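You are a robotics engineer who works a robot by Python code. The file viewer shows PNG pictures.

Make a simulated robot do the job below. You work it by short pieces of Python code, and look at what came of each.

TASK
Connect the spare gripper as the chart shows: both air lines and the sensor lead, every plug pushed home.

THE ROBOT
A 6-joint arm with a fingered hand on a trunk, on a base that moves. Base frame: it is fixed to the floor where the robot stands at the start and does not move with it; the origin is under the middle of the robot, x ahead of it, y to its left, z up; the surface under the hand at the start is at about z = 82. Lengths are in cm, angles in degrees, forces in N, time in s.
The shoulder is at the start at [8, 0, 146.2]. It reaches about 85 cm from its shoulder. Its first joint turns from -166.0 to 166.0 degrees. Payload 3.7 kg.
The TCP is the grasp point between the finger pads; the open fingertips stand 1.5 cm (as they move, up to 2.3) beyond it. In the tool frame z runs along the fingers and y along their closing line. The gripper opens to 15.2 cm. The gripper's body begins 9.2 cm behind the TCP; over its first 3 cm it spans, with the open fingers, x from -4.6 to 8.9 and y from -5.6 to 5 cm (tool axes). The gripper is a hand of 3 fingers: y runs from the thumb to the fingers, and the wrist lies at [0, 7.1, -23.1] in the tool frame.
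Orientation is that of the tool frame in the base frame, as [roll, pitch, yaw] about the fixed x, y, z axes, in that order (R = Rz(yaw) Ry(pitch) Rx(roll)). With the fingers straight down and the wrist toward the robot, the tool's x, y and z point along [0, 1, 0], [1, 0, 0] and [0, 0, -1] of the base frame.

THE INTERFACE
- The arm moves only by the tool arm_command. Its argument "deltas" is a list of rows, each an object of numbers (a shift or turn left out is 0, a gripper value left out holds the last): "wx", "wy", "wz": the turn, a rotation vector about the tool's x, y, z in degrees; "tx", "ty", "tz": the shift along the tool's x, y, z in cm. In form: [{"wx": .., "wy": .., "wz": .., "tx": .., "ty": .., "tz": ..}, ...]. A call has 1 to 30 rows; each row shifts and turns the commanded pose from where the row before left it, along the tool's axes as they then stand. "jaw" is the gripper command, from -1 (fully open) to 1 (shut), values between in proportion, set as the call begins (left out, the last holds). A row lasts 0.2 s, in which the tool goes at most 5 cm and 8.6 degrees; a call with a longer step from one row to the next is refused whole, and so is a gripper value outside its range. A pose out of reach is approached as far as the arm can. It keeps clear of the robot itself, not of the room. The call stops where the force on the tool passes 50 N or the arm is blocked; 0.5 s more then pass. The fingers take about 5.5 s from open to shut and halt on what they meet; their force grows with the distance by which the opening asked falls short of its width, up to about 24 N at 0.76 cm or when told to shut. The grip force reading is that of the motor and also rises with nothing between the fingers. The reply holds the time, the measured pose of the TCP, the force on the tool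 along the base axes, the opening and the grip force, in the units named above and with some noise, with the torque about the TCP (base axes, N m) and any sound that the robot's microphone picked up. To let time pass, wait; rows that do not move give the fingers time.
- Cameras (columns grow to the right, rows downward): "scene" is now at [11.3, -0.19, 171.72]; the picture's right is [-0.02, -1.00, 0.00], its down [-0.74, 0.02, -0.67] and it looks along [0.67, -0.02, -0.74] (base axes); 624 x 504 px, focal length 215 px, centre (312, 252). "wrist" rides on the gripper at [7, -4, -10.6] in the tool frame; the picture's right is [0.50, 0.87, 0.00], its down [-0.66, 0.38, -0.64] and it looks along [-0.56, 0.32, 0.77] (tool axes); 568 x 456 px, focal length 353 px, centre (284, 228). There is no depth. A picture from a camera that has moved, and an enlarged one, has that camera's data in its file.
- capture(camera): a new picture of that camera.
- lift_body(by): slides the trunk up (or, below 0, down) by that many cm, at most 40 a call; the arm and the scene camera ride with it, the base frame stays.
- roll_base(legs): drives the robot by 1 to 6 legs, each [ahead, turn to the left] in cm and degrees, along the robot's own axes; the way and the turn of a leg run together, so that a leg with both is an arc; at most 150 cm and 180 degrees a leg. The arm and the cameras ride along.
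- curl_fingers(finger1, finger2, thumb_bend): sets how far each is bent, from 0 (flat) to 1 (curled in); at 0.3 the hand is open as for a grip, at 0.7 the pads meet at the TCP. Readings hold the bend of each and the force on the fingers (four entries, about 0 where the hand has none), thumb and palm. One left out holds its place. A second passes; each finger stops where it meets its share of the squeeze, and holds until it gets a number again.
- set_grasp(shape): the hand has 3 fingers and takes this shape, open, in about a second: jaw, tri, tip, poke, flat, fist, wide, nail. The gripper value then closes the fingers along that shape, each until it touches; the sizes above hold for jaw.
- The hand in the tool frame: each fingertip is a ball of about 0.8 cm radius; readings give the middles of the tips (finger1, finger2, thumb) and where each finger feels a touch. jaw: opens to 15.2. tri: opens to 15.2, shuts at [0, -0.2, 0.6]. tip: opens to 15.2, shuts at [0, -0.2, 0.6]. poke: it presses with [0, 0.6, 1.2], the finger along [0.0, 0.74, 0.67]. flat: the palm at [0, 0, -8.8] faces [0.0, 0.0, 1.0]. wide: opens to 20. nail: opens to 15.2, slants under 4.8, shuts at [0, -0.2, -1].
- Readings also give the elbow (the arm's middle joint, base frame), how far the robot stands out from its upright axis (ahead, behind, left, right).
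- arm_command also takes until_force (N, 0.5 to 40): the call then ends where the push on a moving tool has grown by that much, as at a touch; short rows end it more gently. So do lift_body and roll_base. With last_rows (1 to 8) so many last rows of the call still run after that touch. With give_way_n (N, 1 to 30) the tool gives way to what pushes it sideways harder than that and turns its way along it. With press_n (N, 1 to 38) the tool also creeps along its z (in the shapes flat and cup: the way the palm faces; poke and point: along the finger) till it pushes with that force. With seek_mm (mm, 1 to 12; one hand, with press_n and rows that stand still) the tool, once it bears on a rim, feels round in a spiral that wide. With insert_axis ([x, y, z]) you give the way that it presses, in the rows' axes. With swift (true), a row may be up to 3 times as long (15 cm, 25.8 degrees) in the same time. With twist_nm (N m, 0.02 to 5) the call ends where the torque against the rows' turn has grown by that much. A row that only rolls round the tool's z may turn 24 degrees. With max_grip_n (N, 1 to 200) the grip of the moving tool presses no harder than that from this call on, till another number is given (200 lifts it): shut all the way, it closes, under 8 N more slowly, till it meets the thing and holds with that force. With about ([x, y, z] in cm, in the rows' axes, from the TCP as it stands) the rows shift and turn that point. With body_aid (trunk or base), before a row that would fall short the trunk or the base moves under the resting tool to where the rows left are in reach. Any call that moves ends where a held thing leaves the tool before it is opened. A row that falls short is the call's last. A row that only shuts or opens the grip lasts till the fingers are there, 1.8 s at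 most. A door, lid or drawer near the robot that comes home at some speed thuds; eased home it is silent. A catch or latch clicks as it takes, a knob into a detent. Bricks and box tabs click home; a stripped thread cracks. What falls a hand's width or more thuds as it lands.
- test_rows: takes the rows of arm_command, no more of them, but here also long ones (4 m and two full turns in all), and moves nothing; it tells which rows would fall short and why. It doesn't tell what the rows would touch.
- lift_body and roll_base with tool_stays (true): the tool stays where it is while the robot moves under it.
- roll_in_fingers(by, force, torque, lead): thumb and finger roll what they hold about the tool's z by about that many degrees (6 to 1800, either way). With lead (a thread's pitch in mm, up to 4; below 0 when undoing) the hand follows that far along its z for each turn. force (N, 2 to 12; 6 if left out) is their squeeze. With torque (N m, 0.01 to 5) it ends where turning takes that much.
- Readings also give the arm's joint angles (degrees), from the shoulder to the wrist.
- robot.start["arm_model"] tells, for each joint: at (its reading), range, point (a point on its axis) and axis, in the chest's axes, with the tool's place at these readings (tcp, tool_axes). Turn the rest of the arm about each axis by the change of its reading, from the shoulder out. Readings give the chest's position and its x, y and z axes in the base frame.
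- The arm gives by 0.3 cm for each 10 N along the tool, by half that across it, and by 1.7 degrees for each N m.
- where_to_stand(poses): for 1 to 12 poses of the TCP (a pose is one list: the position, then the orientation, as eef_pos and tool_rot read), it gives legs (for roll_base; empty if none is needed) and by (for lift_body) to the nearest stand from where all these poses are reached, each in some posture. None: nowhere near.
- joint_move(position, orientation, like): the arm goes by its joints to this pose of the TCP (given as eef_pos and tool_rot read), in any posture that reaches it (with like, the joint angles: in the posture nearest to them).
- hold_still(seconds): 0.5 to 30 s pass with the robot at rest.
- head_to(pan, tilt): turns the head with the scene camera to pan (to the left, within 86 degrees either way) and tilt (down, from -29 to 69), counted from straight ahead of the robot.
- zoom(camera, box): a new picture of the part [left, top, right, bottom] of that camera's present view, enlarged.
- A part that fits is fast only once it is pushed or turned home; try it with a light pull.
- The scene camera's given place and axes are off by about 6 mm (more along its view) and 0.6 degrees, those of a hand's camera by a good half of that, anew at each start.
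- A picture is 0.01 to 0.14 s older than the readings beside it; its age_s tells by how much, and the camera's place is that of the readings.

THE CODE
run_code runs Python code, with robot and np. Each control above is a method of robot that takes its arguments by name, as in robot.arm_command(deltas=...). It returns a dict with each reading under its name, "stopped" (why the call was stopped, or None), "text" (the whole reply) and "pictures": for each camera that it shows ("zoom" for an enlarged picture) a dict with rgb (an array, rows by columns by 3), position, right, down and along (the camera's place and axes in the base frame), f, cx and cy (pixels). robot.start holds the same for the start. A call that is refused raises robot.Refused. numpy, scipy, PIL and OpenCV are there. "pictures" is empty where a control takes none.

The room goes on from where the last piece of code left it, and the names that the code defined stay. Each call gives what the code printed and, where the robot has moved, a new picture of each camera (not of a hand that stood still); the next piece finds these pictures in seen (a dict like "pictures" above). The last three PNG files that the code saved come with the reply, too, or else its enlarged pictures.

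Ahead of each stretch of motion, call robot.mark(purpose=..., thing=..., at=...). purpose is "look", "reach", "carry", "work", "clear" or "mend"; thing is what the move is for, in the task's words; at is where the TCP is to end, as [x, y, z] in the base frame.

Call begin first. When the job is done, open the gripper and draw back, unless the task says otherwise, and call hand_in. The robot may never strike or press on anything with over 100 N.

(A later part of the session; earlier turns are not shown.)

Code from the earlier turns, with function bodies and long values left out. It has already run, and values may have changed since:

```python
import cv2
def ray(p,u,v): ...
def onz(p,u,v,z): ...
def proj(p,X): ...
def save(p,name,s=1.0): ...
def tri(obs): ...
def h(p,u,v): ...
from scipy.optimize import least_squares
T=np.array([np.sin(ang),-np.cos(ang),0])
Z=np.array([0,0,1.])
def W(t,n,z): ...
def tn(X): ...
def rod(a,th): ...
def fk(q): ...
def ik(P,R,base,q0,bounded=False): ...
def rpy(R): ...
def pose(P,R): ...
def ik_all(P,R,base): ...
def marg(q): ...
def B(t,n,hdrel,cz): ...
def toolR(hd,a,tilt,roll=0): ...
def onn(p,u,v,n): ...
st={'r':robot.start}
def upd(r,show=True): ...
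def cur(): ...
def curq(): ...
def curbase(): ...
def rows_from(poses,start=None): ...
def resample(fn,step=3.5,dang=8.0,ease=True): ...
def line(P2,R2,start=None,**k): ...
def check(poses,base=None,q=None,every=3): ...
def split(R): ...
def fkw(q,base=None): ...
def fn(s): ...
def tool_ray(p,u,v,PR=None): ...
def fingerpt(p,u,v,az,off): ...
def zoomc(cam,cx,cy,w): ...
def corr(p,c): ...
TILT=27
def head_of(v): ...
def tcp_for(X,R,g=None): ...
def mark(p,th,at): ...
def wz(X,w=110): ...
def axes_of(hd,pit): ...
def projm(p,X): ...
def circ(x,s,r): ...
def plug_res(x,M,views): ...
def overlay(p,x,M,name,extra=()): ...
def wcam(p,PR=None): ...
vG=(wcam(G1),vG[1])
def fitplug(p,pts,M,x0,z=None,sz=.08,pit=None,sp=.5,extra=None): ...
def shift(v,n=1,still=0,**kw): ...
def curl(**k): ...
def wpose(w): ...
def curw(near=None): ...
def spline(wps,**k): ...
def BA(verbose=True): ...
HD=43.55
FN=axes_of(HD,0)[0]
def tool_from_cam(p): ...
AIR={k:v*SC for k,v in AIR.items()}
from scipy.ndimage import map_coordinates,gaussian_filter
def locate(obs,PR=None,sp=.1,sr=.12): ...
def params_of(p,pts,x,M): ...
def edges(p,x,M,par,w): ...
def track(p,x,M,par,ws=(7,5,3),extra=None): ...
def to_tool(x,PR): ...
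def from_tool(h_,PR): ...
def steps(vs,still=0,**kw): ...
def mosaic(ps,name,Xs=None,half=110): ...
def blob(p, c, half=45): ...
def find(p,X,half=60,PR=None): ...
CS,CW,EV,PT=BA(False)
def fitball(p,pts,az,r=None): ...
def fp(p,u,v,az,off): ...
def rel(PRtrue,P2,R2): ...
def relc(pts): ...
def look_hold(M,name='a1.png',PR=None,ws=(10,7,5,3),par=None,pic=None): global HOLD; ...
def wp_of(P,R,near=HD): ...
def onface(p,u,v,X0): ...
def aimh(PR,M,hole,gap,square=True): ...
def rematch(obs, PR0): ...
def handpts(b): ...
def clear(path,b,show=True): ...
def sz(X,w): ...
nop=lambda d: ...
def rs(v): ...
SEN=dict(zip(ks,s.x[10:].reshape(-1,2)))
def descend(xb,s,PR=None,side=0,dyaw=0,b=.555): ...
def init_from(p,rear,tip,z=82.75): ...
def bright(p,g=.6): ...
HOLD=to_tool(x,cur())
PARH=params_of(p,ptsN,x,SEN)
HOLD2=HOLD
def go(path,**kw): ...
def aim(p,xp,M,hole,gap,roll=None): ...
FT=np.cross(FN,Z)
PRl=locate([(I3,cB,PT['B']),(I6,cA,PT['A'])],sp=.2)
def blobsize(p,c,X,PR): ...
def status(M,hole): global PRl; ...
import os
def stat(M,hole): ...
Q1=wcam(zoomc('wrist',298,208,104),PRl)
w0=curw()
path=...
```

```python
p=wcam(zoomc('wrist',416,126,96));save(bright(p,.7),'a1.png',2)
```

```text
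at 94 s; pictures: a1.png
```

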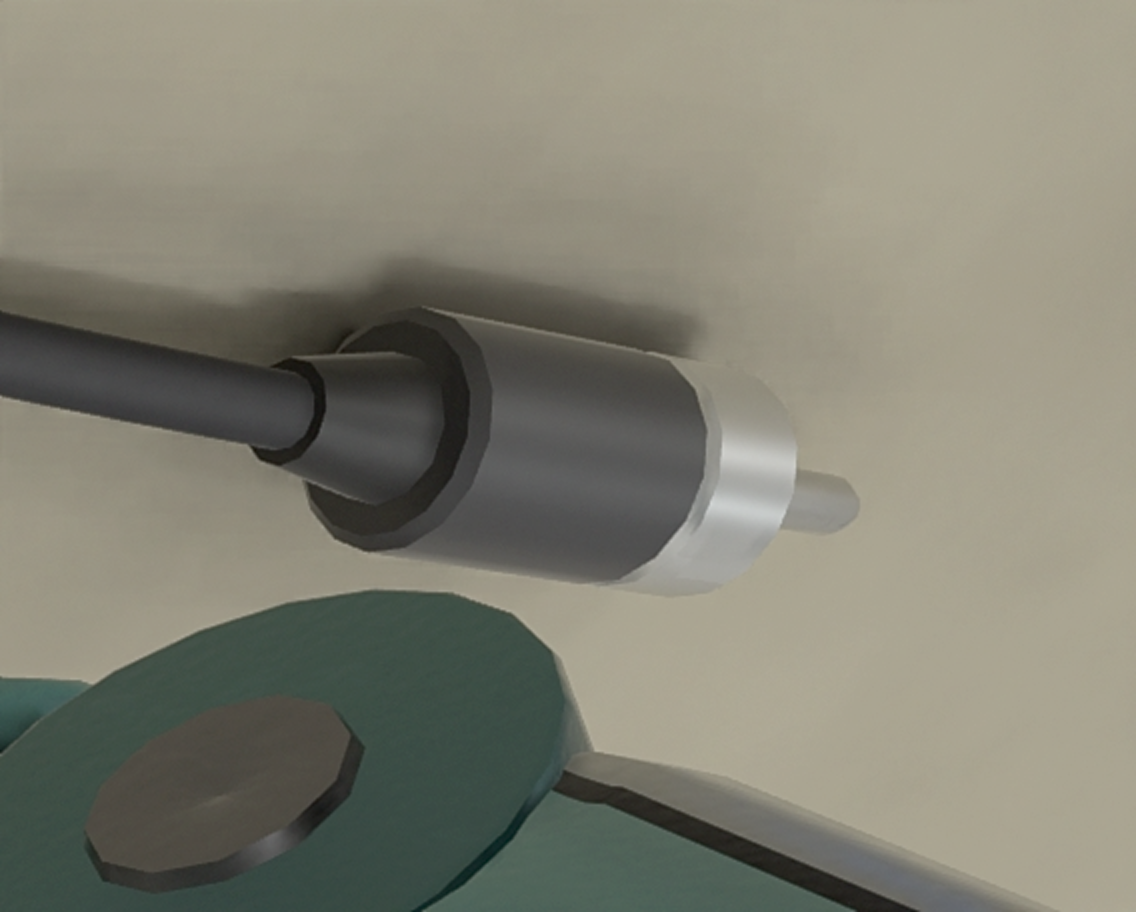

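```python
pk2=dict(rr=[(298,359),(322,380),(323,420),(300,455),(272,464)],rb=[(410,355),(441,400),(432,465),(385,502)],rf=[(430,328),(468,390),(452,475),(385,535)],ch=[(425,307),(482,360),(487,440),(445,520),(372,551),(312,510)],bc=[(685,378),(707,440),(688,515),(645,565)],cf=[(770,390),(797,460),(780,530),(740,575)],side=[(480,319),(620,347),(430,560),(570,579)],pin=[(815,472),(805,531)])
xb=fitplug(p,pk2,SEN,init_from(p,(288,411),(850,505)),z=82.75,sz=.1)
PARG=params_of(vG[0],nop(vG[1]),fitplug(vG[0],nop(vG[1]),AIR,init_from(vG[0],(325,438),(958,565))),AIR)
def coarse(p,x,M,par,rng=40):
    im=gaussian_filter(np.sqrt(p['rgb'].astype(float)+8),(1.5,1.5,0));gy,gx=np.gradient(im,axis=(0,1));f,l,u=axes_of(*x[3:]);S=np.zeros((2*rng+1,)*2)
    for k,a in par:
        if k in M: e=np.cos(a)*l+np.sin(a)*u;X=x[:3]+M[k][0]*f+M[k][1]*e;tg=np.cross(f,e)
        else: C=x[:3]+a[0]*f;m=np.cross(C-p['position'],f);m/=np.linalg.norm(m);X=C+a[1]*m*M['ch'][1];tg=f
        c=proj(p,X);t=proj(p,X+.01*tg)-c;t/=np.linalg.norm(t)
        g=np.minimum(np.linalg.norm(-t[1]*gx+t[0]*gy,axis=2),.35).astype(np.float32)
        S+=cv2.getRectSubPix(g,(2*rng+1,)*2,(float(c[0]),float(c[1])))
    j,i=np.unravel_index(S.argmax(),S.shape);C=x[:3]+2*f;sc=((C-p['position'])@p['along'])/p['f']
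    return np.r_[x[:3]+sc*((i-rng)*p['right']+(j-rng)*p['down']),x[3:]]
def see_plug(x,M,name='a1.png'):
    p=wcam(wz(x[:3]+2.2*axes_of(*x[3:])[0],130));x=track(p,coarse(p,x,M,PARG),M,PARG,(8,6,4,3),lambda v:[(v[2]-82.75)/.12]);overlay(p,x,M,name);return x
def hover_w(x,hgt=2.2,s=1.8):
    g=tn(x[:3]+s*axes_of(x[3],0)[0]);return (g[0],g[1],83.13+hgt,x[3])
r=curl(finger1=.555,finger2=.555)
path=spline([hover_w(xb)],step=2.5);check(path,every=0);r=go(path)
xb=see_plug(xb,SEN)
```

```text
len 4.96
plug rear [38.36 44.01 82.72] hd,pitch [141.39   0.65] sd [0.04 0.08 0.06 0.17 0.26] cost 4.9
len 4.4
plug rear [40.69 38.05 82.69] hd,pitch [-141.85   -0.19] sd [0.09 0.01 0.09 0.39 0.54] cost 2.8
t 95.3 stop None tn [49.29 45.44 89.72] rot [152.8, 2.7, -137.6] F [ 0.63  0.37 -0.1 ] q [-19.3, -21.6, 0.0, 119.6, -12.7, -94.9, -93.0]
   bend [0.55, 0.55, 1.0] ff [0.0, 0.0, 0.1, 0.0, 0.0, 0.0] tips [[3.23, 1.82, 0.54], [-3.14, 1.89, 0.67], [0.04, 3.01, -4.06]] w 4.19
    None 0.0
min margin 19.257267280934883
t 97.2 stop None tn [37.06 43.96 84.96] rot [153.0, 0.2, -128.4] F [ 0.44 -0.41 -0.3 ] q [-55.4, -14.8, 0.0, 104.5, -11.8, -94.9, -65.3]
   bend [0.55, 0.55, 1.0] ff [0.1, 0.0, 0.1, 0.0, 0.0, 0.0] tips [[3.23, 1.82, 0.54], [-3.14, 1.89, 0.67], [0.04, 3.01, -4.06]] w 4.19
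plug rear [38.32 43.92 82.73] hd,pitch [141.54   0.7 ] n 29 cost 2.6 tip [33.4  43.22 82.79]
at 97 s; pictures: scene, wrist, a1.png
```

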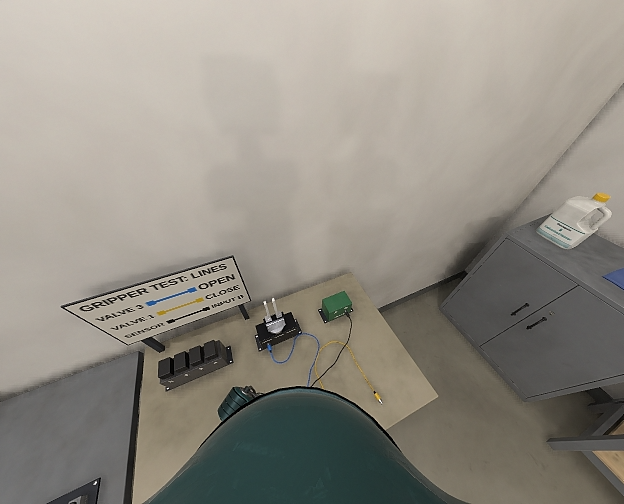

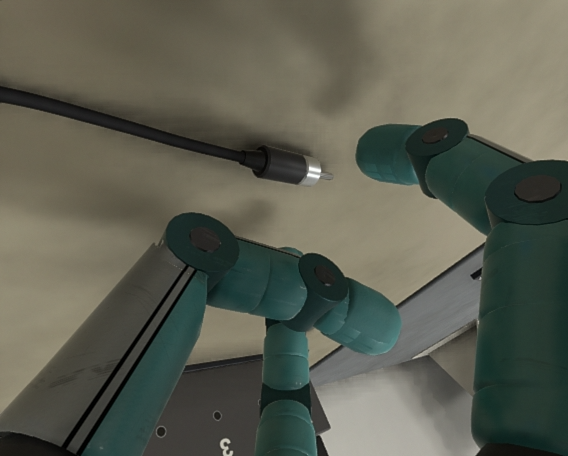

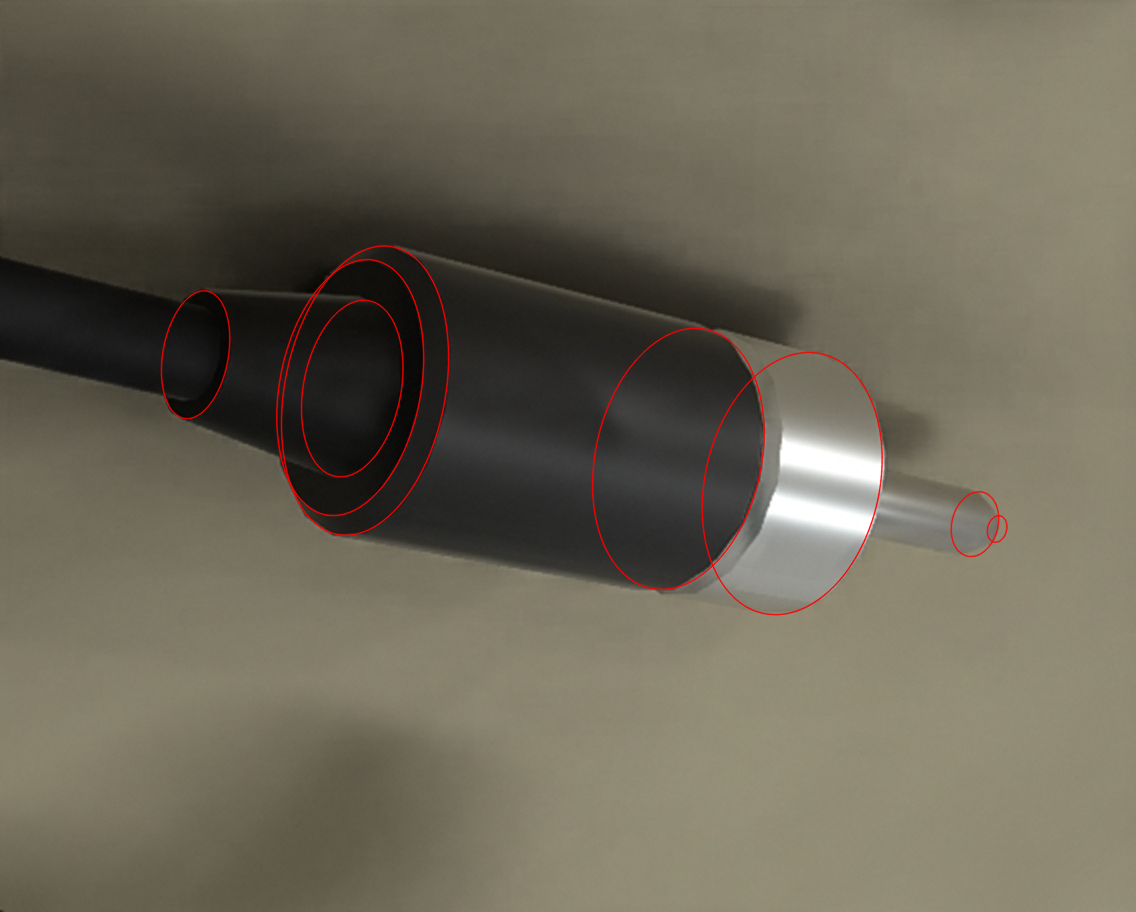

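```python
def pick(xb,M,s=1.7,back=.11):
    global HOLD
    path=descend(xb,s);path[-1]=(path[-2][0]+back*Z,path[-2][1])
    r=go(path,until_force=2.5,last_rows=1)
    assert 'a touch' in r['text'] and r['eef_pos'][2]<83.25
    if max(r['finger forces'][:2])>.6: r=steps([.08*Z],still=1)
    r=curl(finger1=1.0,finger2=1.0)
    pic=zoomc('wrist',294,208,104);p=wcam(pic);HOLD=to_tool(coarse(p,from_tool(HOLD2,cur()),M,PARH,45),cur())
    p,x=look_hold(M,pic=pic);relc(r['touch']);relc(r['fingertips'][:2]);return p,x
p,x=pick(xb,SEN)
```

```text
clearance,row,box,point (14.53, 0, 0, 6)
t 100.2 stop None tn [37.4  43.94 82.8 ] rot [152.7, 0.2, -128.4] F [ 0.27  0.57 -0.4 ] q [-55.0, -14.5, 0.0, 99.6, -11.7, -90.4, -64.7]
   bend [0.55, 0.55, 1.0] ff [0.1, 0.0, 0.0, 0.0, 0.0, 0.0] tips [[3.23, 1.82, 0.54], [-3.33, 1.93, 0.73], [0.04, 3.01, -4.06]] w 4.17
    ['a touch in row 10; it went on from row 13']
t 101.4 stop None tn [37.39 44.01 82.94] rot [152.8, -0.2, -128.2] F [-0.7  -0.16  1.5 ] q [-54.8, -14.4, 0.0, 99.6, -11.5, -90.7, -65.0]
   bend [0.69, 0.7, 1.0] ff [5.8, 6.6, 0.1, 0.1, 0.0, 0.0] tips [[1.29, 0.87, 0.06], [-1.02, 0.56, 0.14], [0.04, 3.01, -4.06]] w 3.36
    [[0.79, 0.64, 0.28], [-0.47, 0.46, 0.56], None] 6.2
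plug rear [38.68 43.83 82.72] hd,pitch [136.54   0.6 ] n 37 cost 5.6 tip [33.71 43.56 82.77]
hold [ 0.36 -1.21 -0.37] [-0.092, 0.891, 0.446]
  s,lat,up [1.9  0.6  0.24]
  s,lat,up [ 1.98 -0.65 -0.09]
  s,lat,up [1.96 1.11 0.54]
  s,lat,up [ 1.93 -1.21  0.33]
at 101 s; pictures: scene, wrist, a1.png
```

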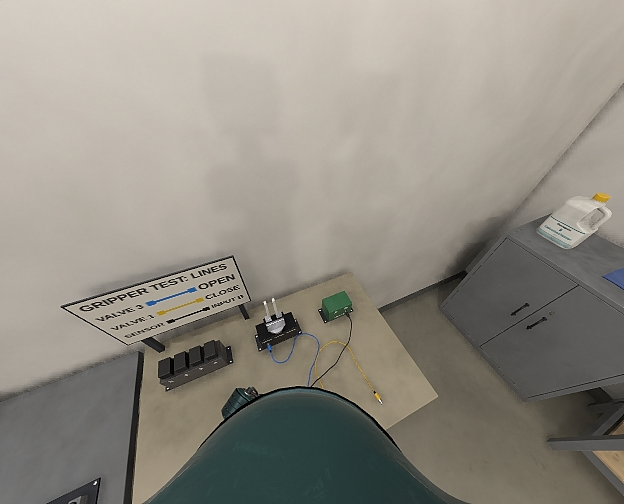

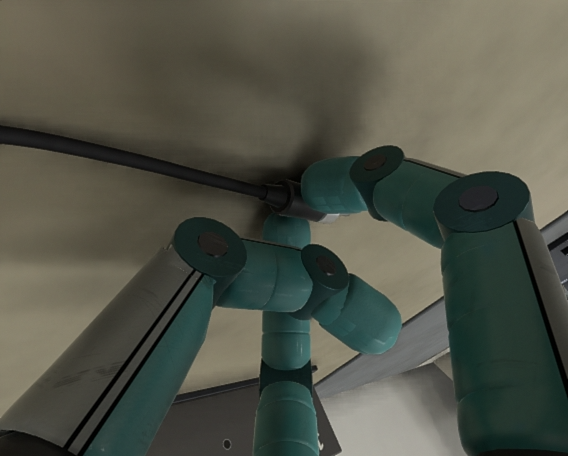

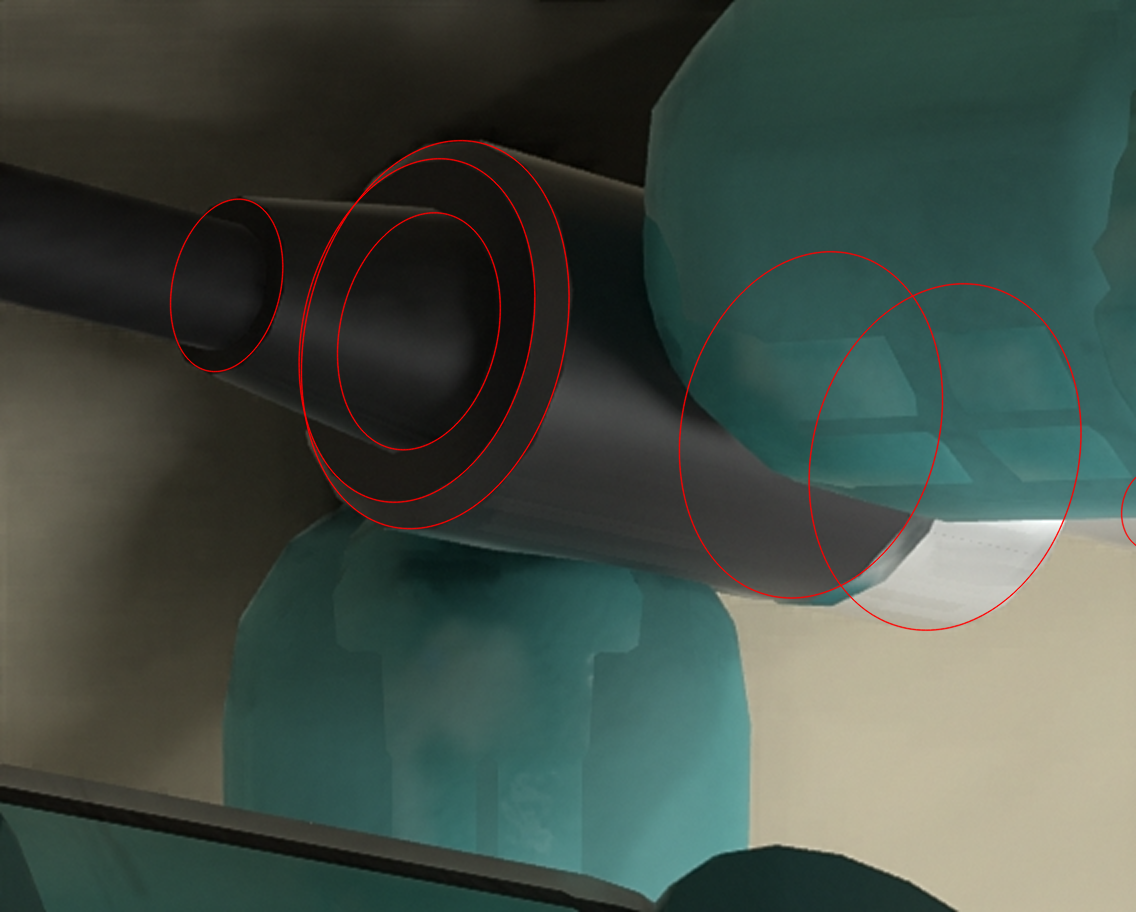

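```python
mark('mend','sensor lead plug',cur()[0])
def close_on(M):
    global HOLD
    r=curl(finger1=1.0,finger2=1.0)
    pic=zoomc('wrist',294,208,104);p=wcam(pic);HOLD=to_tool(coarse(p,from_tool(HOLD2,cur()),M,PARH,45),cur())
    p,x=look_hold(M,pic=pic);relc(r['touch']);relc(r['fingertips'][:2]);return p,x
r=curl(finger1=.555,finger2=.555)
xb=see_plug(x,SEN);w0=curw();Xg=xb[:3]+1.7*axes_of(xb[3],0)[0];Xg[2]=w0[2]+.09;Rg=toolR(xb[3],90,w0[4],w0[5]);print(w0,tn(Xg))
assert np.linalg.norm(tn(Xg)-w0[:3])<.8
r=go([(tcp_for(Xg,Rg),Rg)]*2)
p,x=close_on(SEN)
```

```text
t 102.7 stop None tn [37.41 43.98 82.91] rot [152.8, -0.2, -128.2] F [-0.57 -0.01 -0.4 ] q [-54.9, -14.4, 0.0, 99.6, -11.6, -90.7, -65.0]
   bend [0.55, 0.55, 1.0] ff [0.1, 0.0, 0.0, 0.0, 0.0, 0.1] tips [[3.16, 1.9, 0.65], [-3.29, 1.93, 0.54], [0.04, 3.01, -4.06]] w 4.19
    None 0.0
plug rear [39.1  43.94 82.76] hd,pitch [137.5   0.2] n 22 cost 5.4 tip [34.15 43.59 82.77]
[ 36.83  43.9   83.21 141.8   27.2    0.2    0.  ] [37.41 43.82 83.3 ]
t 103.4 stop None tn [38.04 43.68 82.97] rot [152.8, -0.1, -132.7] F [ 0.54  1.   -0.2 ] q [-54.0, -15.6, 0.0, 100.7, -11.2, -91.3, -61.6]
   bend [0.55, 0.55, 1.0] ff [0.0, 0.0, 0.1, 0.1, 0.0, 0.0] tips [[3.16, 1.9, 0.65], [-3.17, 1.77, 0.58], [0.04, 3.01, -4.06]] w 4.19
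t 104.7 stop None tn [38.01 43.68 83.01] rot [152.8, -0.1, -132.7] F [ 0.08 -0.49  1.9 ] q [-54.0, -15.6, 0.0, 100.8, -11.2, -91.3, -61.7]
   bend [0.72, 0.67, 1.0] ff [12.4, 11.7, 0.1, 0.0, 0.0, 0.0] tips [[0.81, 0.34, -0.05], [-1.51, 0.93, 0.4], [0.04, 3.01, -4.06]] w 3.32
    [[0.21, 0.6, 0.82], [-1.0, 0.85, 0.53], None] 11.7
plug rear [39.32 44.   82.97] hd,pitch [135.87  -0.96] n 32 cost 10.5 tip [34.35 43.8  82.89]
hold [-0.23 -1.2  -0.57] [-0.025, 0.881, 0.472]
  s,lat,up [ 2.23  0.5  -0.38]
  s,lat,up [ 2.34 -0.71 -0.  ]
  s,lat,up [1.58 1.08 0.27]
  s,lat,up [ 2.37 -1.22  0.15]
at 105 s; pictures: scene, wrist, a1.png
```

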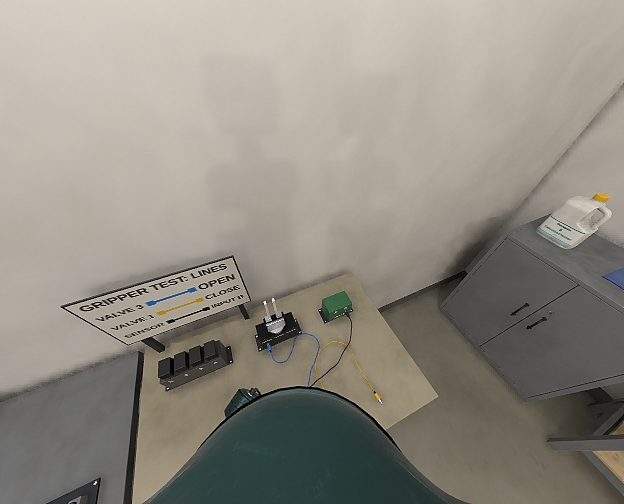

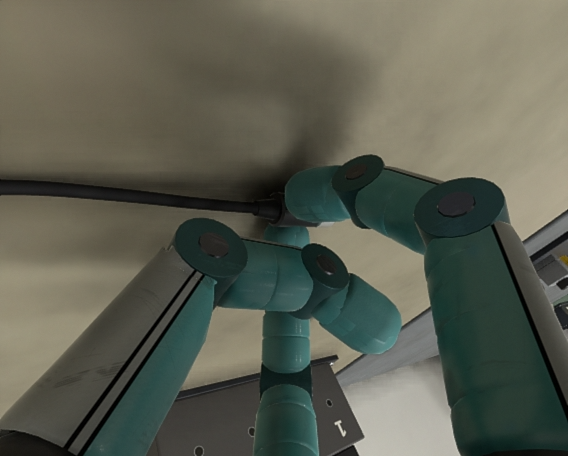

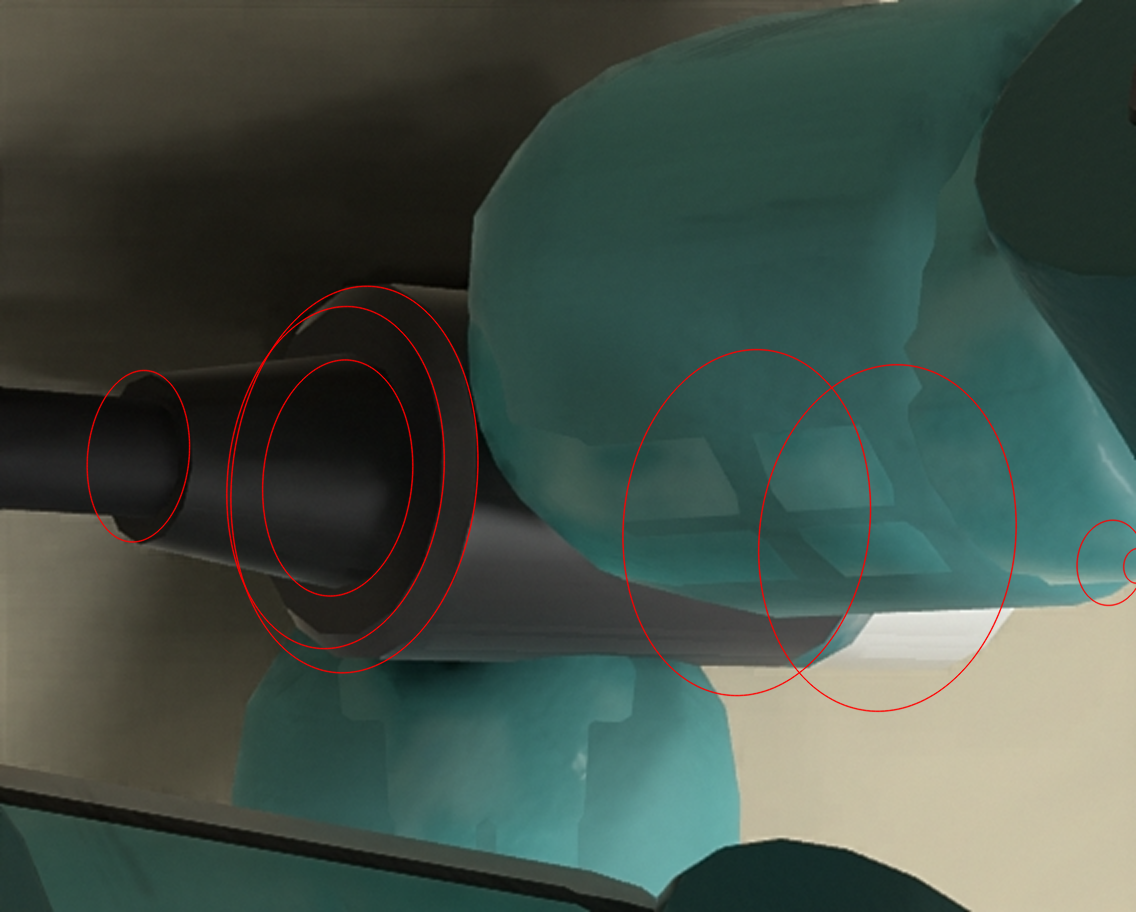

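```python
pk=dict(rr=[(160,374),(183,410),(188,460),(172,515),(140,543),(117,530)],rb=[(350,354),(350,586)],rf=[(375,303),(425,360),(441,440),(425,540),(385,610),(335,637)],ch=[(385,283),(450,345),(476,440),(458,555),(410,635),(365,660)],side=[(450,288),(500,661),(740,664)],bc=[(838,620),(820,645),(802,660)],cf=[(1010,612),(992,640),(970,660)])
x=fitplug(p,pk,SEN,x);HOLD=to_tool(x,cur());print(HOLD);relc(st['r']['touch']);relc(st['r']['fingertips'][:2]);overlay(bright(p,.55),x,SEN,'a1.png');print(st['r'].get('mean force'))
```

```text
plug rear [39.09 44.18 82.76] hd,pitch [140.37   0.42] sd [0.01 0.07 0.05 0.49 0.37] cost 6.1
(array([-0.43, -1.1 , -0.28]), array([0.05, 0.89, 0.45]))
  s,lat,up [ 2.05  0.53 -0.22]
  s,lat,up [ 2.08 -0.68  0.15]
  s,lat,up [1.46 1.16 0.44]
  s,lat,up [ 2.06 -1.19  0.31]
[0.29, -0.04, 1.72]
at 105 s; pictures: a1.png
```

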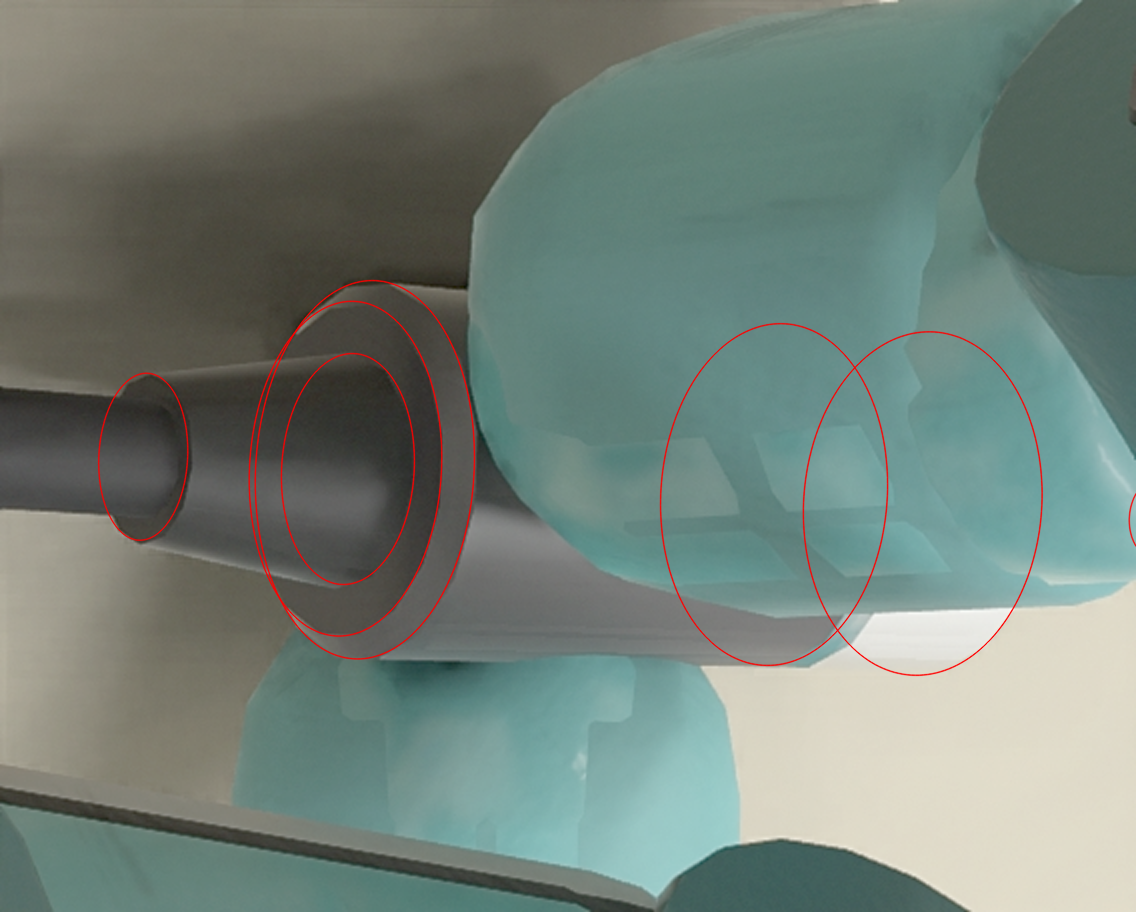

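```python
PARH0=PARH;PARH=params_of(p,pk,x,SEN)
def look_hold(M,name='a1.png',PR=None,ws=(10,7,5,3),par=None,pic=None):
    global HOLD
    PR=PR or cur();p=wcam(pic or zoomc('wrist',292,208,104),PR);xm=np.mean([t[0] for t in st['r']['fingertips'][:2]])
    ex=lambda v:[((PR[1].T@(v[:3]+2.1*axes_of(*v[3:])[0]-PR[0]))[0]-xm)/.05]
    x=track(p,from_tool(HOLD,PR),M,par or PARH,ws,ex);HOLD=to_tool(x,PR);print('hold',HOLD[0],HOLD[1].round(3).tolist());overlay(bright(p,.7),x,M,name);return p,x
P2,R2=aim(p,x,SEN,PT['SENS']-.5*T-.55*Z,1.6);w0=curw()
path=spline([(w0[0]+.3,w0[1]+.3,86,w0[3]-3),(44,49,90.5,112,TILT,0,4),(55,52.5,91,66,TILT,0,8),(60.4,56.5,88,44,TILT,0,3),wp_of(P2,R2)],step=2.5,dang=7);check(path,every=0);clear(path[1:],.7);print(len(path))
mark('carry','sensor lead plug',P2)
r=go(path+[path[-1]])
p,x=look_hold(SEN)
I3=wz(PT['SENS']+.9*Z,110);I5=wz(PT['CLOSE']-1*Z,130)
overlay(wcam(I3),None,None,'a2.png',[PT['SENS']]);print(find(I3,PT['SENS']),find(I5,PT['CLOSE']))
```

```text
tip-hole [-26.43 -21.01  -3.28] angles 96.81701994027257 0.4243116589199905
min margin 8.471065951303004
clearance,row,box,point (3.3, 16, 2, 1)
18
t 109.0 stop None tn [60.2  59.05 86.37] rot [153.3, -0.1, 130.2] F [ 0.29 -0.13 -0.4 ] q [-7.4, -1.8, 0.0, 95.4, -2.6, -106.6, -11.9]
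   bend [0.72, 0.66, 1.0] ff [10.7, 10.8, 0.1, 0.0, 0.0, 0.1] tips [[0.69, 0.37, -0.06], [-1.51, 0.93, 0.4], [0.04, 2.89, -4.3]] w 3.5
    ['touch: [[0.24, 0.66, 0.86], [-0.99, 0.78, 0.53], -]']
plug rear [60.73 58.01 85.94] hd,pitch [44.89  1.75] n 30 cost 2.1 tip [60.61 62.98 86.09]
hold [-0.59 -1.09 -0.07] [0.082, 0.904, 0.42]
None [703.93 603.26]
at 109 s; pictures: scene, wrist, a1.png, a2.png
```

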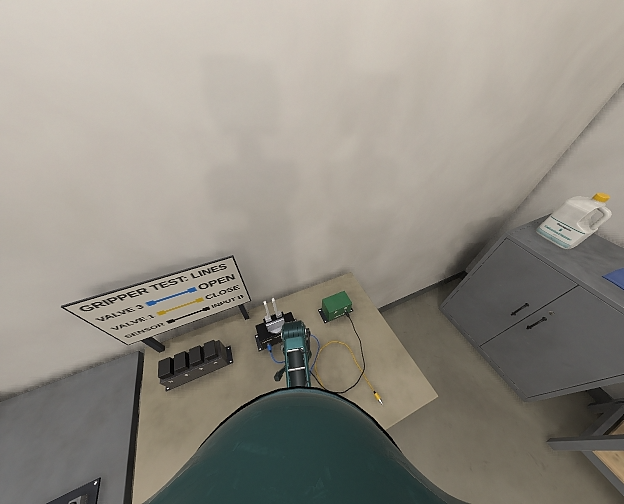

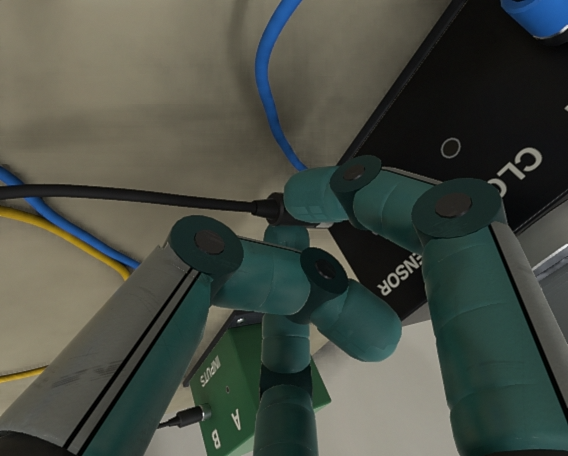

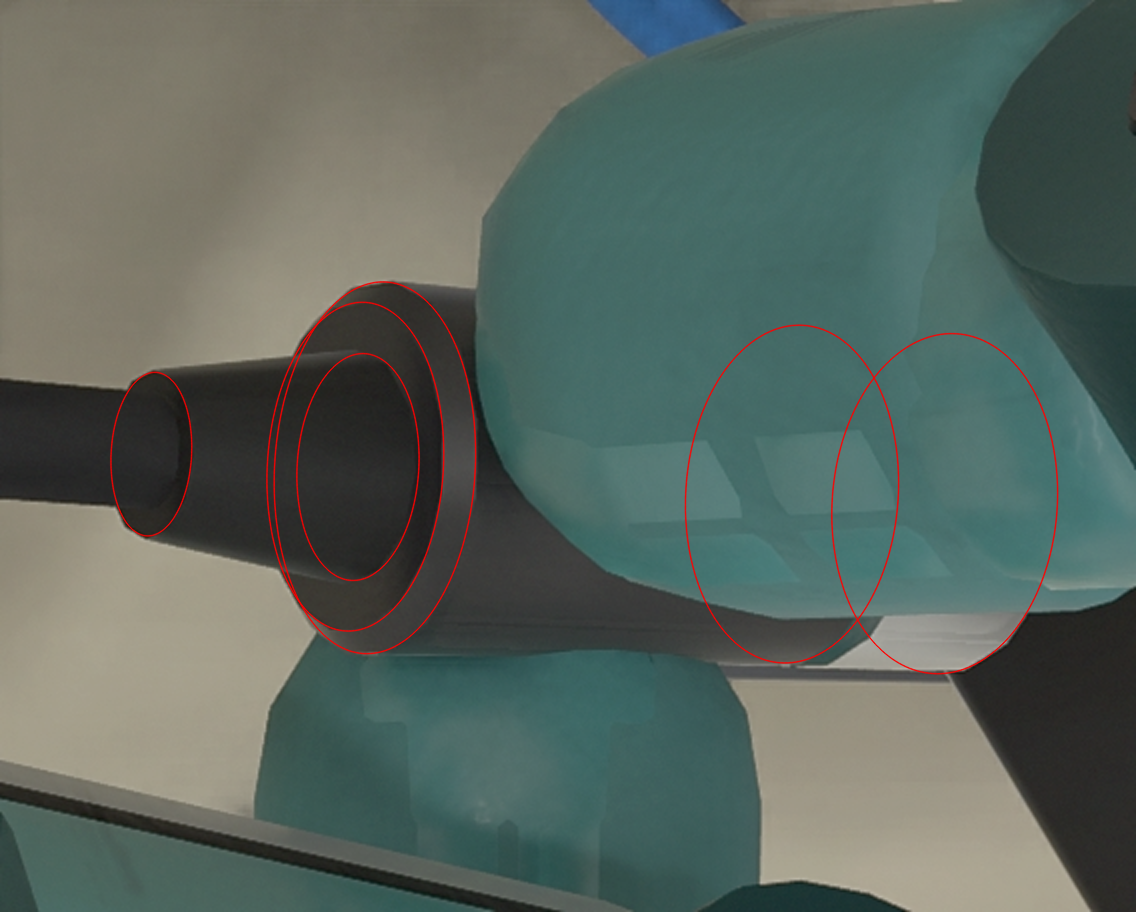

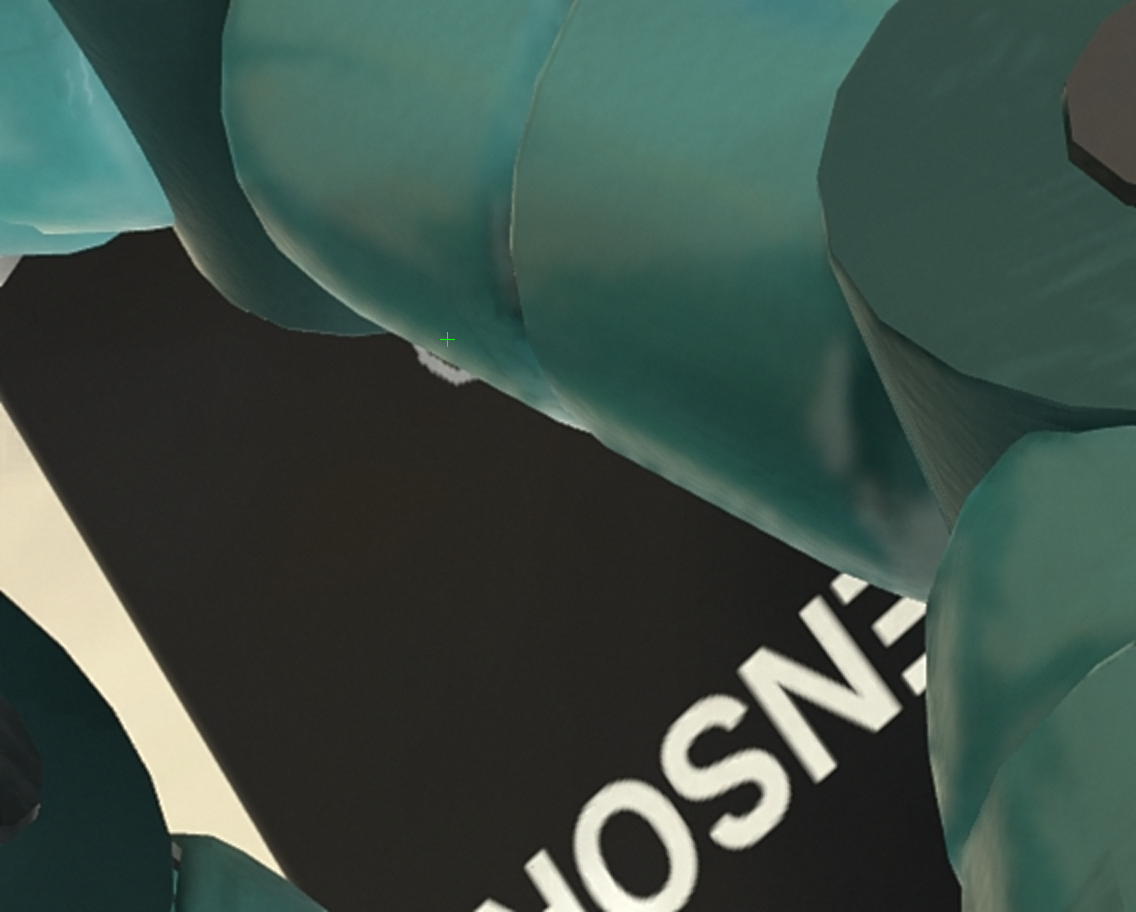

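```python
def ringc(p,pts,X,rad):
    Q=np.array([onface(p,*uv,X) for uv in pts]);s=least_squares(lambda v:np.linalg.norm(Q-(X+v[0]*FT+v[1]*Z),axis=1)-rad,[-.1,-.05]);return proj(p,X+s.x[0]*FT+s.x[1]*Z)*2
PT['CLOSE']=PT['OPEN']+4.795*FT;PT['SENS']=PT['OPEN']+9.59*FT
cS=ringc(wcam(I3),[(414,345),(420,361),(440,376),(460,384),(476,379)],PT['SENS'],.3);cC=find(I5,PT['CLOSE'])
I6=wz(PT['A'],96);cA=find(I6,PT['A']);print(cS,cC,cA)
PRl=locate([(I3,cS,PT['SENS']),(I5,cC,PT['CLOSE'])],sp=.2);print(tn(PRl[0]))
PRl=locate([(I3,cS,PT['SENS']),(I5,cC,PT['CLOSE']),(I6,cA,PT['A'])],sp=.2);PRref=PRl;print(tn(PRl[0]))
REF=[(I3,uv,onface(wcam(I3,PRl),*uv,PT['SENS'])) for uv in [(820,598),(760,650),(820,782),(715,830)]];REFH=['CLOSE']
pk=dict(rr=[(156,371),(184,400),(192,450),(180,510),(147,539),(123,520)],rb=[(352,350),(350,581)],rf=[(378,303),(425,355),(443,440),(428,535),(388,605),(340,631)],ch=[(388,281),(452,340),(476,440),(460,548),(415,628),(370,654)],side=[(455,287),(470,654),(740,663)],bc=[(856,622),(838,644),(815,657)],cf=[(1025,617),(1008,641),(975,664)])
p=wcam(p,PRl);x=fitplug(p,pk,SEN,from_tool(HOLD,PRl),extra=lambda v:[((PRl[1].T@(v[:3]+2.07*axes_of(*v[3:])[0]-PRl[0]))[0]+.385)/.04]);HOLD=to_tool(x,PRl);print(HOLD)
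P2,R2=aim(p,x,SEN,PT['SENS']-.02*T+.03*Z,.2)
Q2=wcam(zoomc('wrist',520,40,96),PRl);overlay(bright(Q2,.6),np.r_[PT['OPEN']-3.55*FN,HD,0],AIR,'a2.png')
mark('work','sensor lead plug into SENSOR',P2+1.7*FN)
path=line(P2,R2,step=.7);r=go(path+[path[-1]]*2)
d=status(SEN,'SENS')
```

```text
[460.71 316.43] [703.93 603.26] [576.43 458.2 ]
locate [ 0.03 -0.21  0.12] [-0.02 -0.02  0.01] cost 1.0
[60.23 58.84 86.49]
locate [ 0.03 -0.21  0.13] [-0.05 -0.05  0.03] cost 1.1
[60.23 58.84 86.5 ]
plug rear [60.74 57.78 86.09] hd,pitch [45.08  1.81] sd [0.05 0.   0.04 0.49 0.33] cost 4.4
(array([-0.57, -1.1 , -0.1 ]), array([0.08, 0.9 , 0.42]))
tip-hole [-0.49 -1.84 -0.4 ] angles 1.5254383502207176 1.8115179494196907
t 110.3 stop None tn [60.75 60.7  86.85] rot [155.1, -0.1, 128.9] F [-0.83 -0.73  0.  ] q [-7.9, 2.1, 0.0, 92.1, -2.5, -109.2, -10.1]
   bend [0.72, 0.66, 1.0] ff [10.9, 10.7, 0.0, 0.0, 0.0, 0.0] tips [[0.69, 0.37, -0.06], [-1.51, 0.93, 0.4], [0.04, 2.89, -4.3]] w 3.5
    ['mean force: [-0.2, -0.01, -0.03]', 'touch: [[0.18, 0.63, 0.82], [-0.97, 0.81, 0.51], -]']
matched 4 of 4
locate [-0.16 -0.27  0.05] [-0.01 -0.01  0.01] cost 1.4
plug rear [61.11 59.38 86.49] hd,pitch [43.84  0.13] n 29 cost 1.9 tip [61.08 64.35 86.5 ]
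hold [-0.6  -1.09 -0.06] [0.086, 0.905, 0.418]
tip-hole [-0.03 -0.23 -0.12] angles 0.29085932349862986 0.1314773382148217
at 110 s; pictures: scene, wrist, a2.png, a1.png
```

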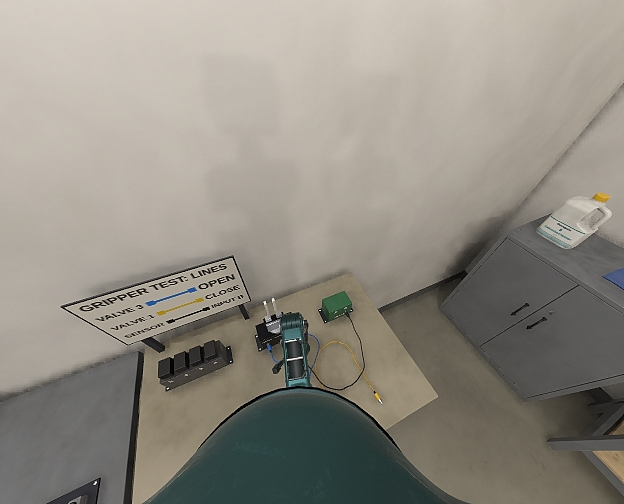

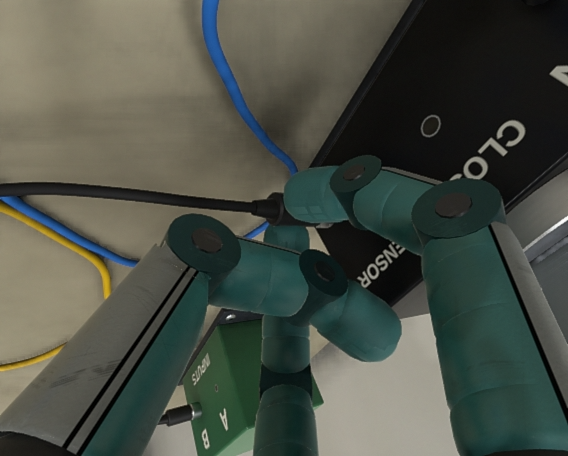

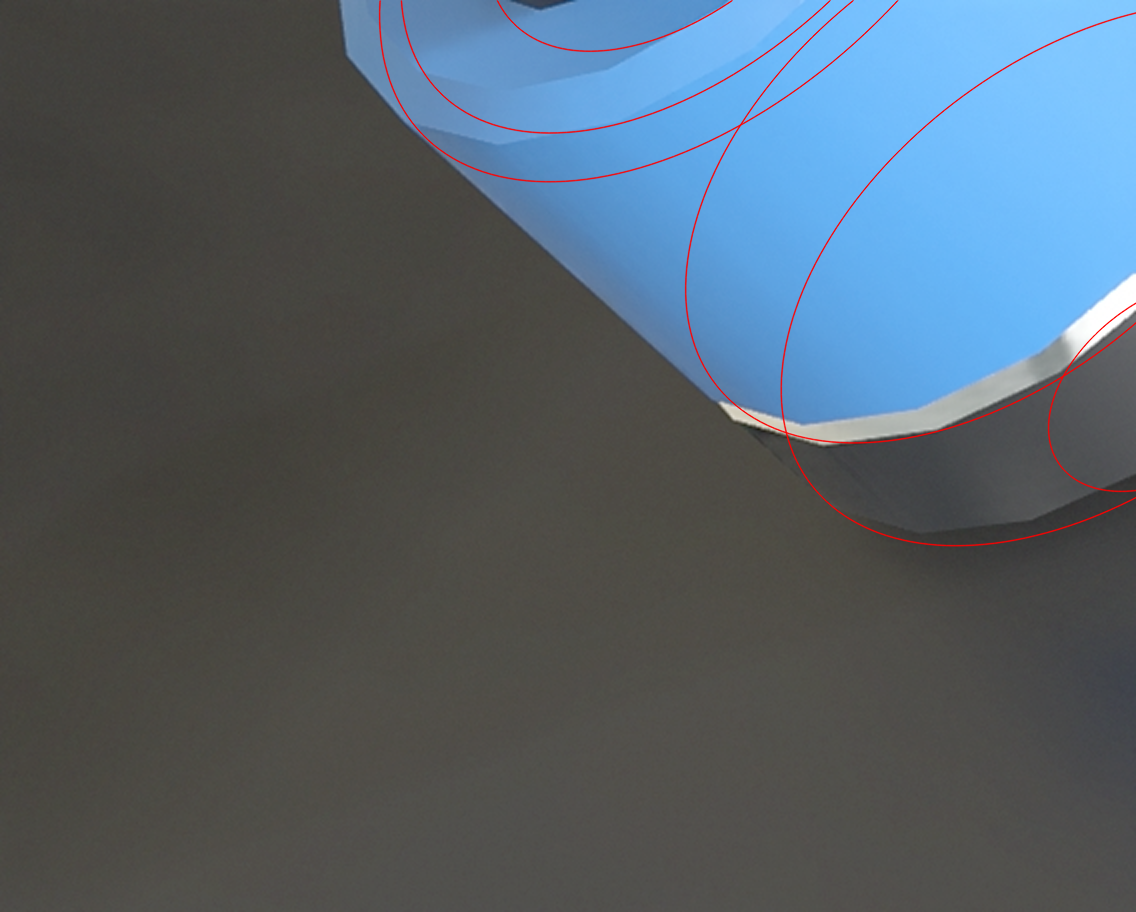

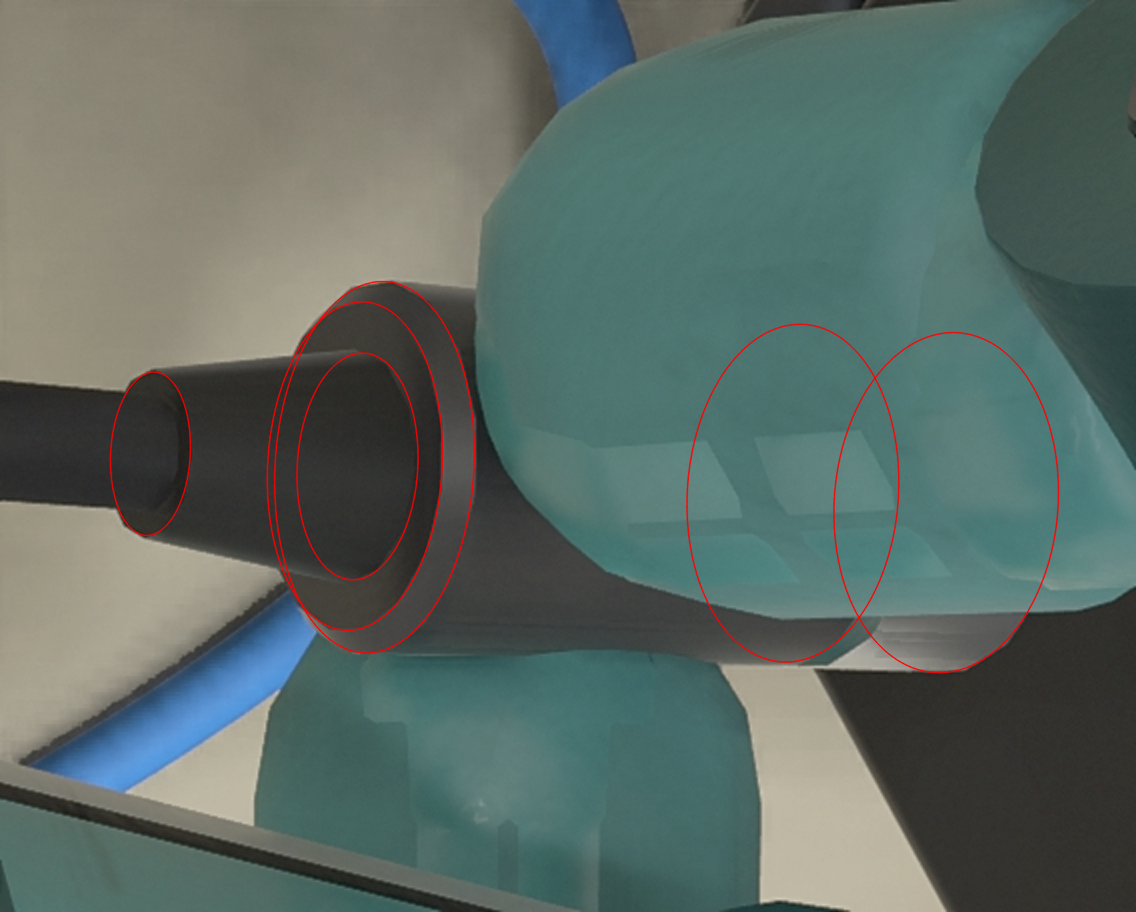

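```python
r=steps([.13*Z+.04*FN,.06*FN]+[.1*FN]*7,still=2,until_force=5)
d=stat(SEN,'SENS')
```

```text
t 112.7 stop None tn [60.61 61.31 86.83] rot [155.3, -0.1, 128.8] F [ 0.11 -4.38  0.  ] q [-8.4, 3.6, 0.0, 90.4, -2.4, -109.2, -9.6]
   bend [0.72, 0.66, 1.0] ff [12.3, 12.4, 0.0, 0.0, 0.1, 0.1] tips [[0.69, 0.37, -0.06], [-1.51, 0.93, 0.4], [0.04, 2.89, -4.3]] w 3.51
    ['mean force: [-3.27, -3.21, 0.48]', 'touch: [[0.02, 0.58, 0.78], [-1.14, 0.8, 0.66], -]'] [ 0.08 -4.58  0.48]
matched 4 of 4
locate [-0.06 -0.11  0.13] [-0.01 -0.01  0.01] cost 0.5
plug rear [61.08 60.11 86.48] hd,pitch [43.93  2.26] n 29 cost 2.3 tip [61.04 65.07 86.68]
hold [-0.63 -1.14 -0.01] [0.089, 0.921, 0.38]
tip-hole [-0.07  0.49  0.06] angles 0.38430355813746075 2.2577954679001233
at 113 s; pictures: scene, wrist
```

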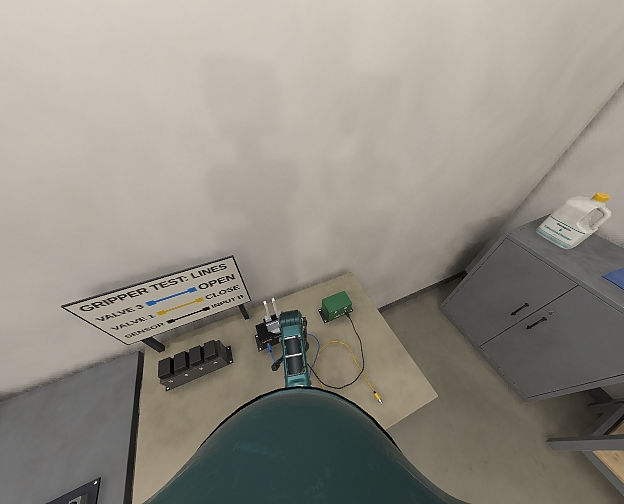

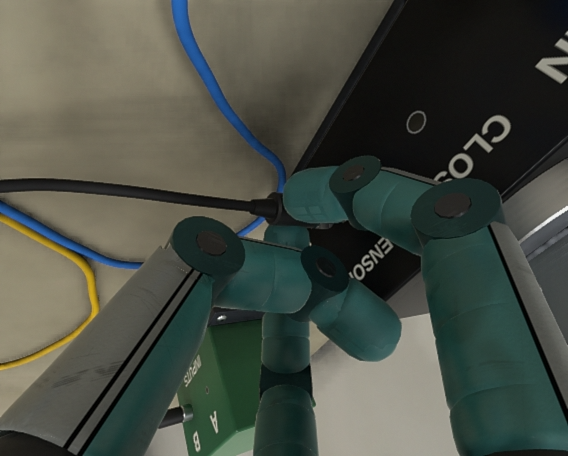

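```python
r=steps([.12*FN+.05*Z]*2+[.125*FN+.009*Z]*12,still=3,until_force=13)
d=stat(SEN,'SENS');print(tn(PRl[0]))
```

```text
t 116.3 stop None tn [60.67 62.67 86.99] rot [155.7, -0.1, 128.7] F [ 0.4  -9.89 -0.3 ] q [-9.0, 6.1, 0.0, 87.8, -2.3, -109.5, -8.7]
   bend [0.72, 0.66, 1.0] ff [14.0, 14.6, 0.1, 0.0, 0.0, 0.1] tips [[0.57, 0.4, -0.03], [-1.64, 0.86, 0.27], [0.04, 2.89, -4.3]] w 3.51
    ['mean force: [-7.31, -6.81, -0.37]', 'touch: [[0.08, 0.56, 0.8], [-1.09, 0.75, 0.65], -]', 'heard: snap'] [-0.09 -9.99 -0.37]
matched 3 of 4
locate [-0.12 -0.23  0.18] [ 0. -0.  0.] cost 1.4
plug rear [61.35 61.64 86.46] hd,pitch [47.49  2.95] n 15 cost 2.5 tip [61.01 66.59 86.72]
hold [-0.87 -0.96  0.34] [0.153, 0.921, 0.36]
tip-hole [-0.1   2.    0.09] angles 3.9352165337525733 2.9459119053992247
[60.55 62.44 87.17]
at 116 s; pictures: scene, wrist
```

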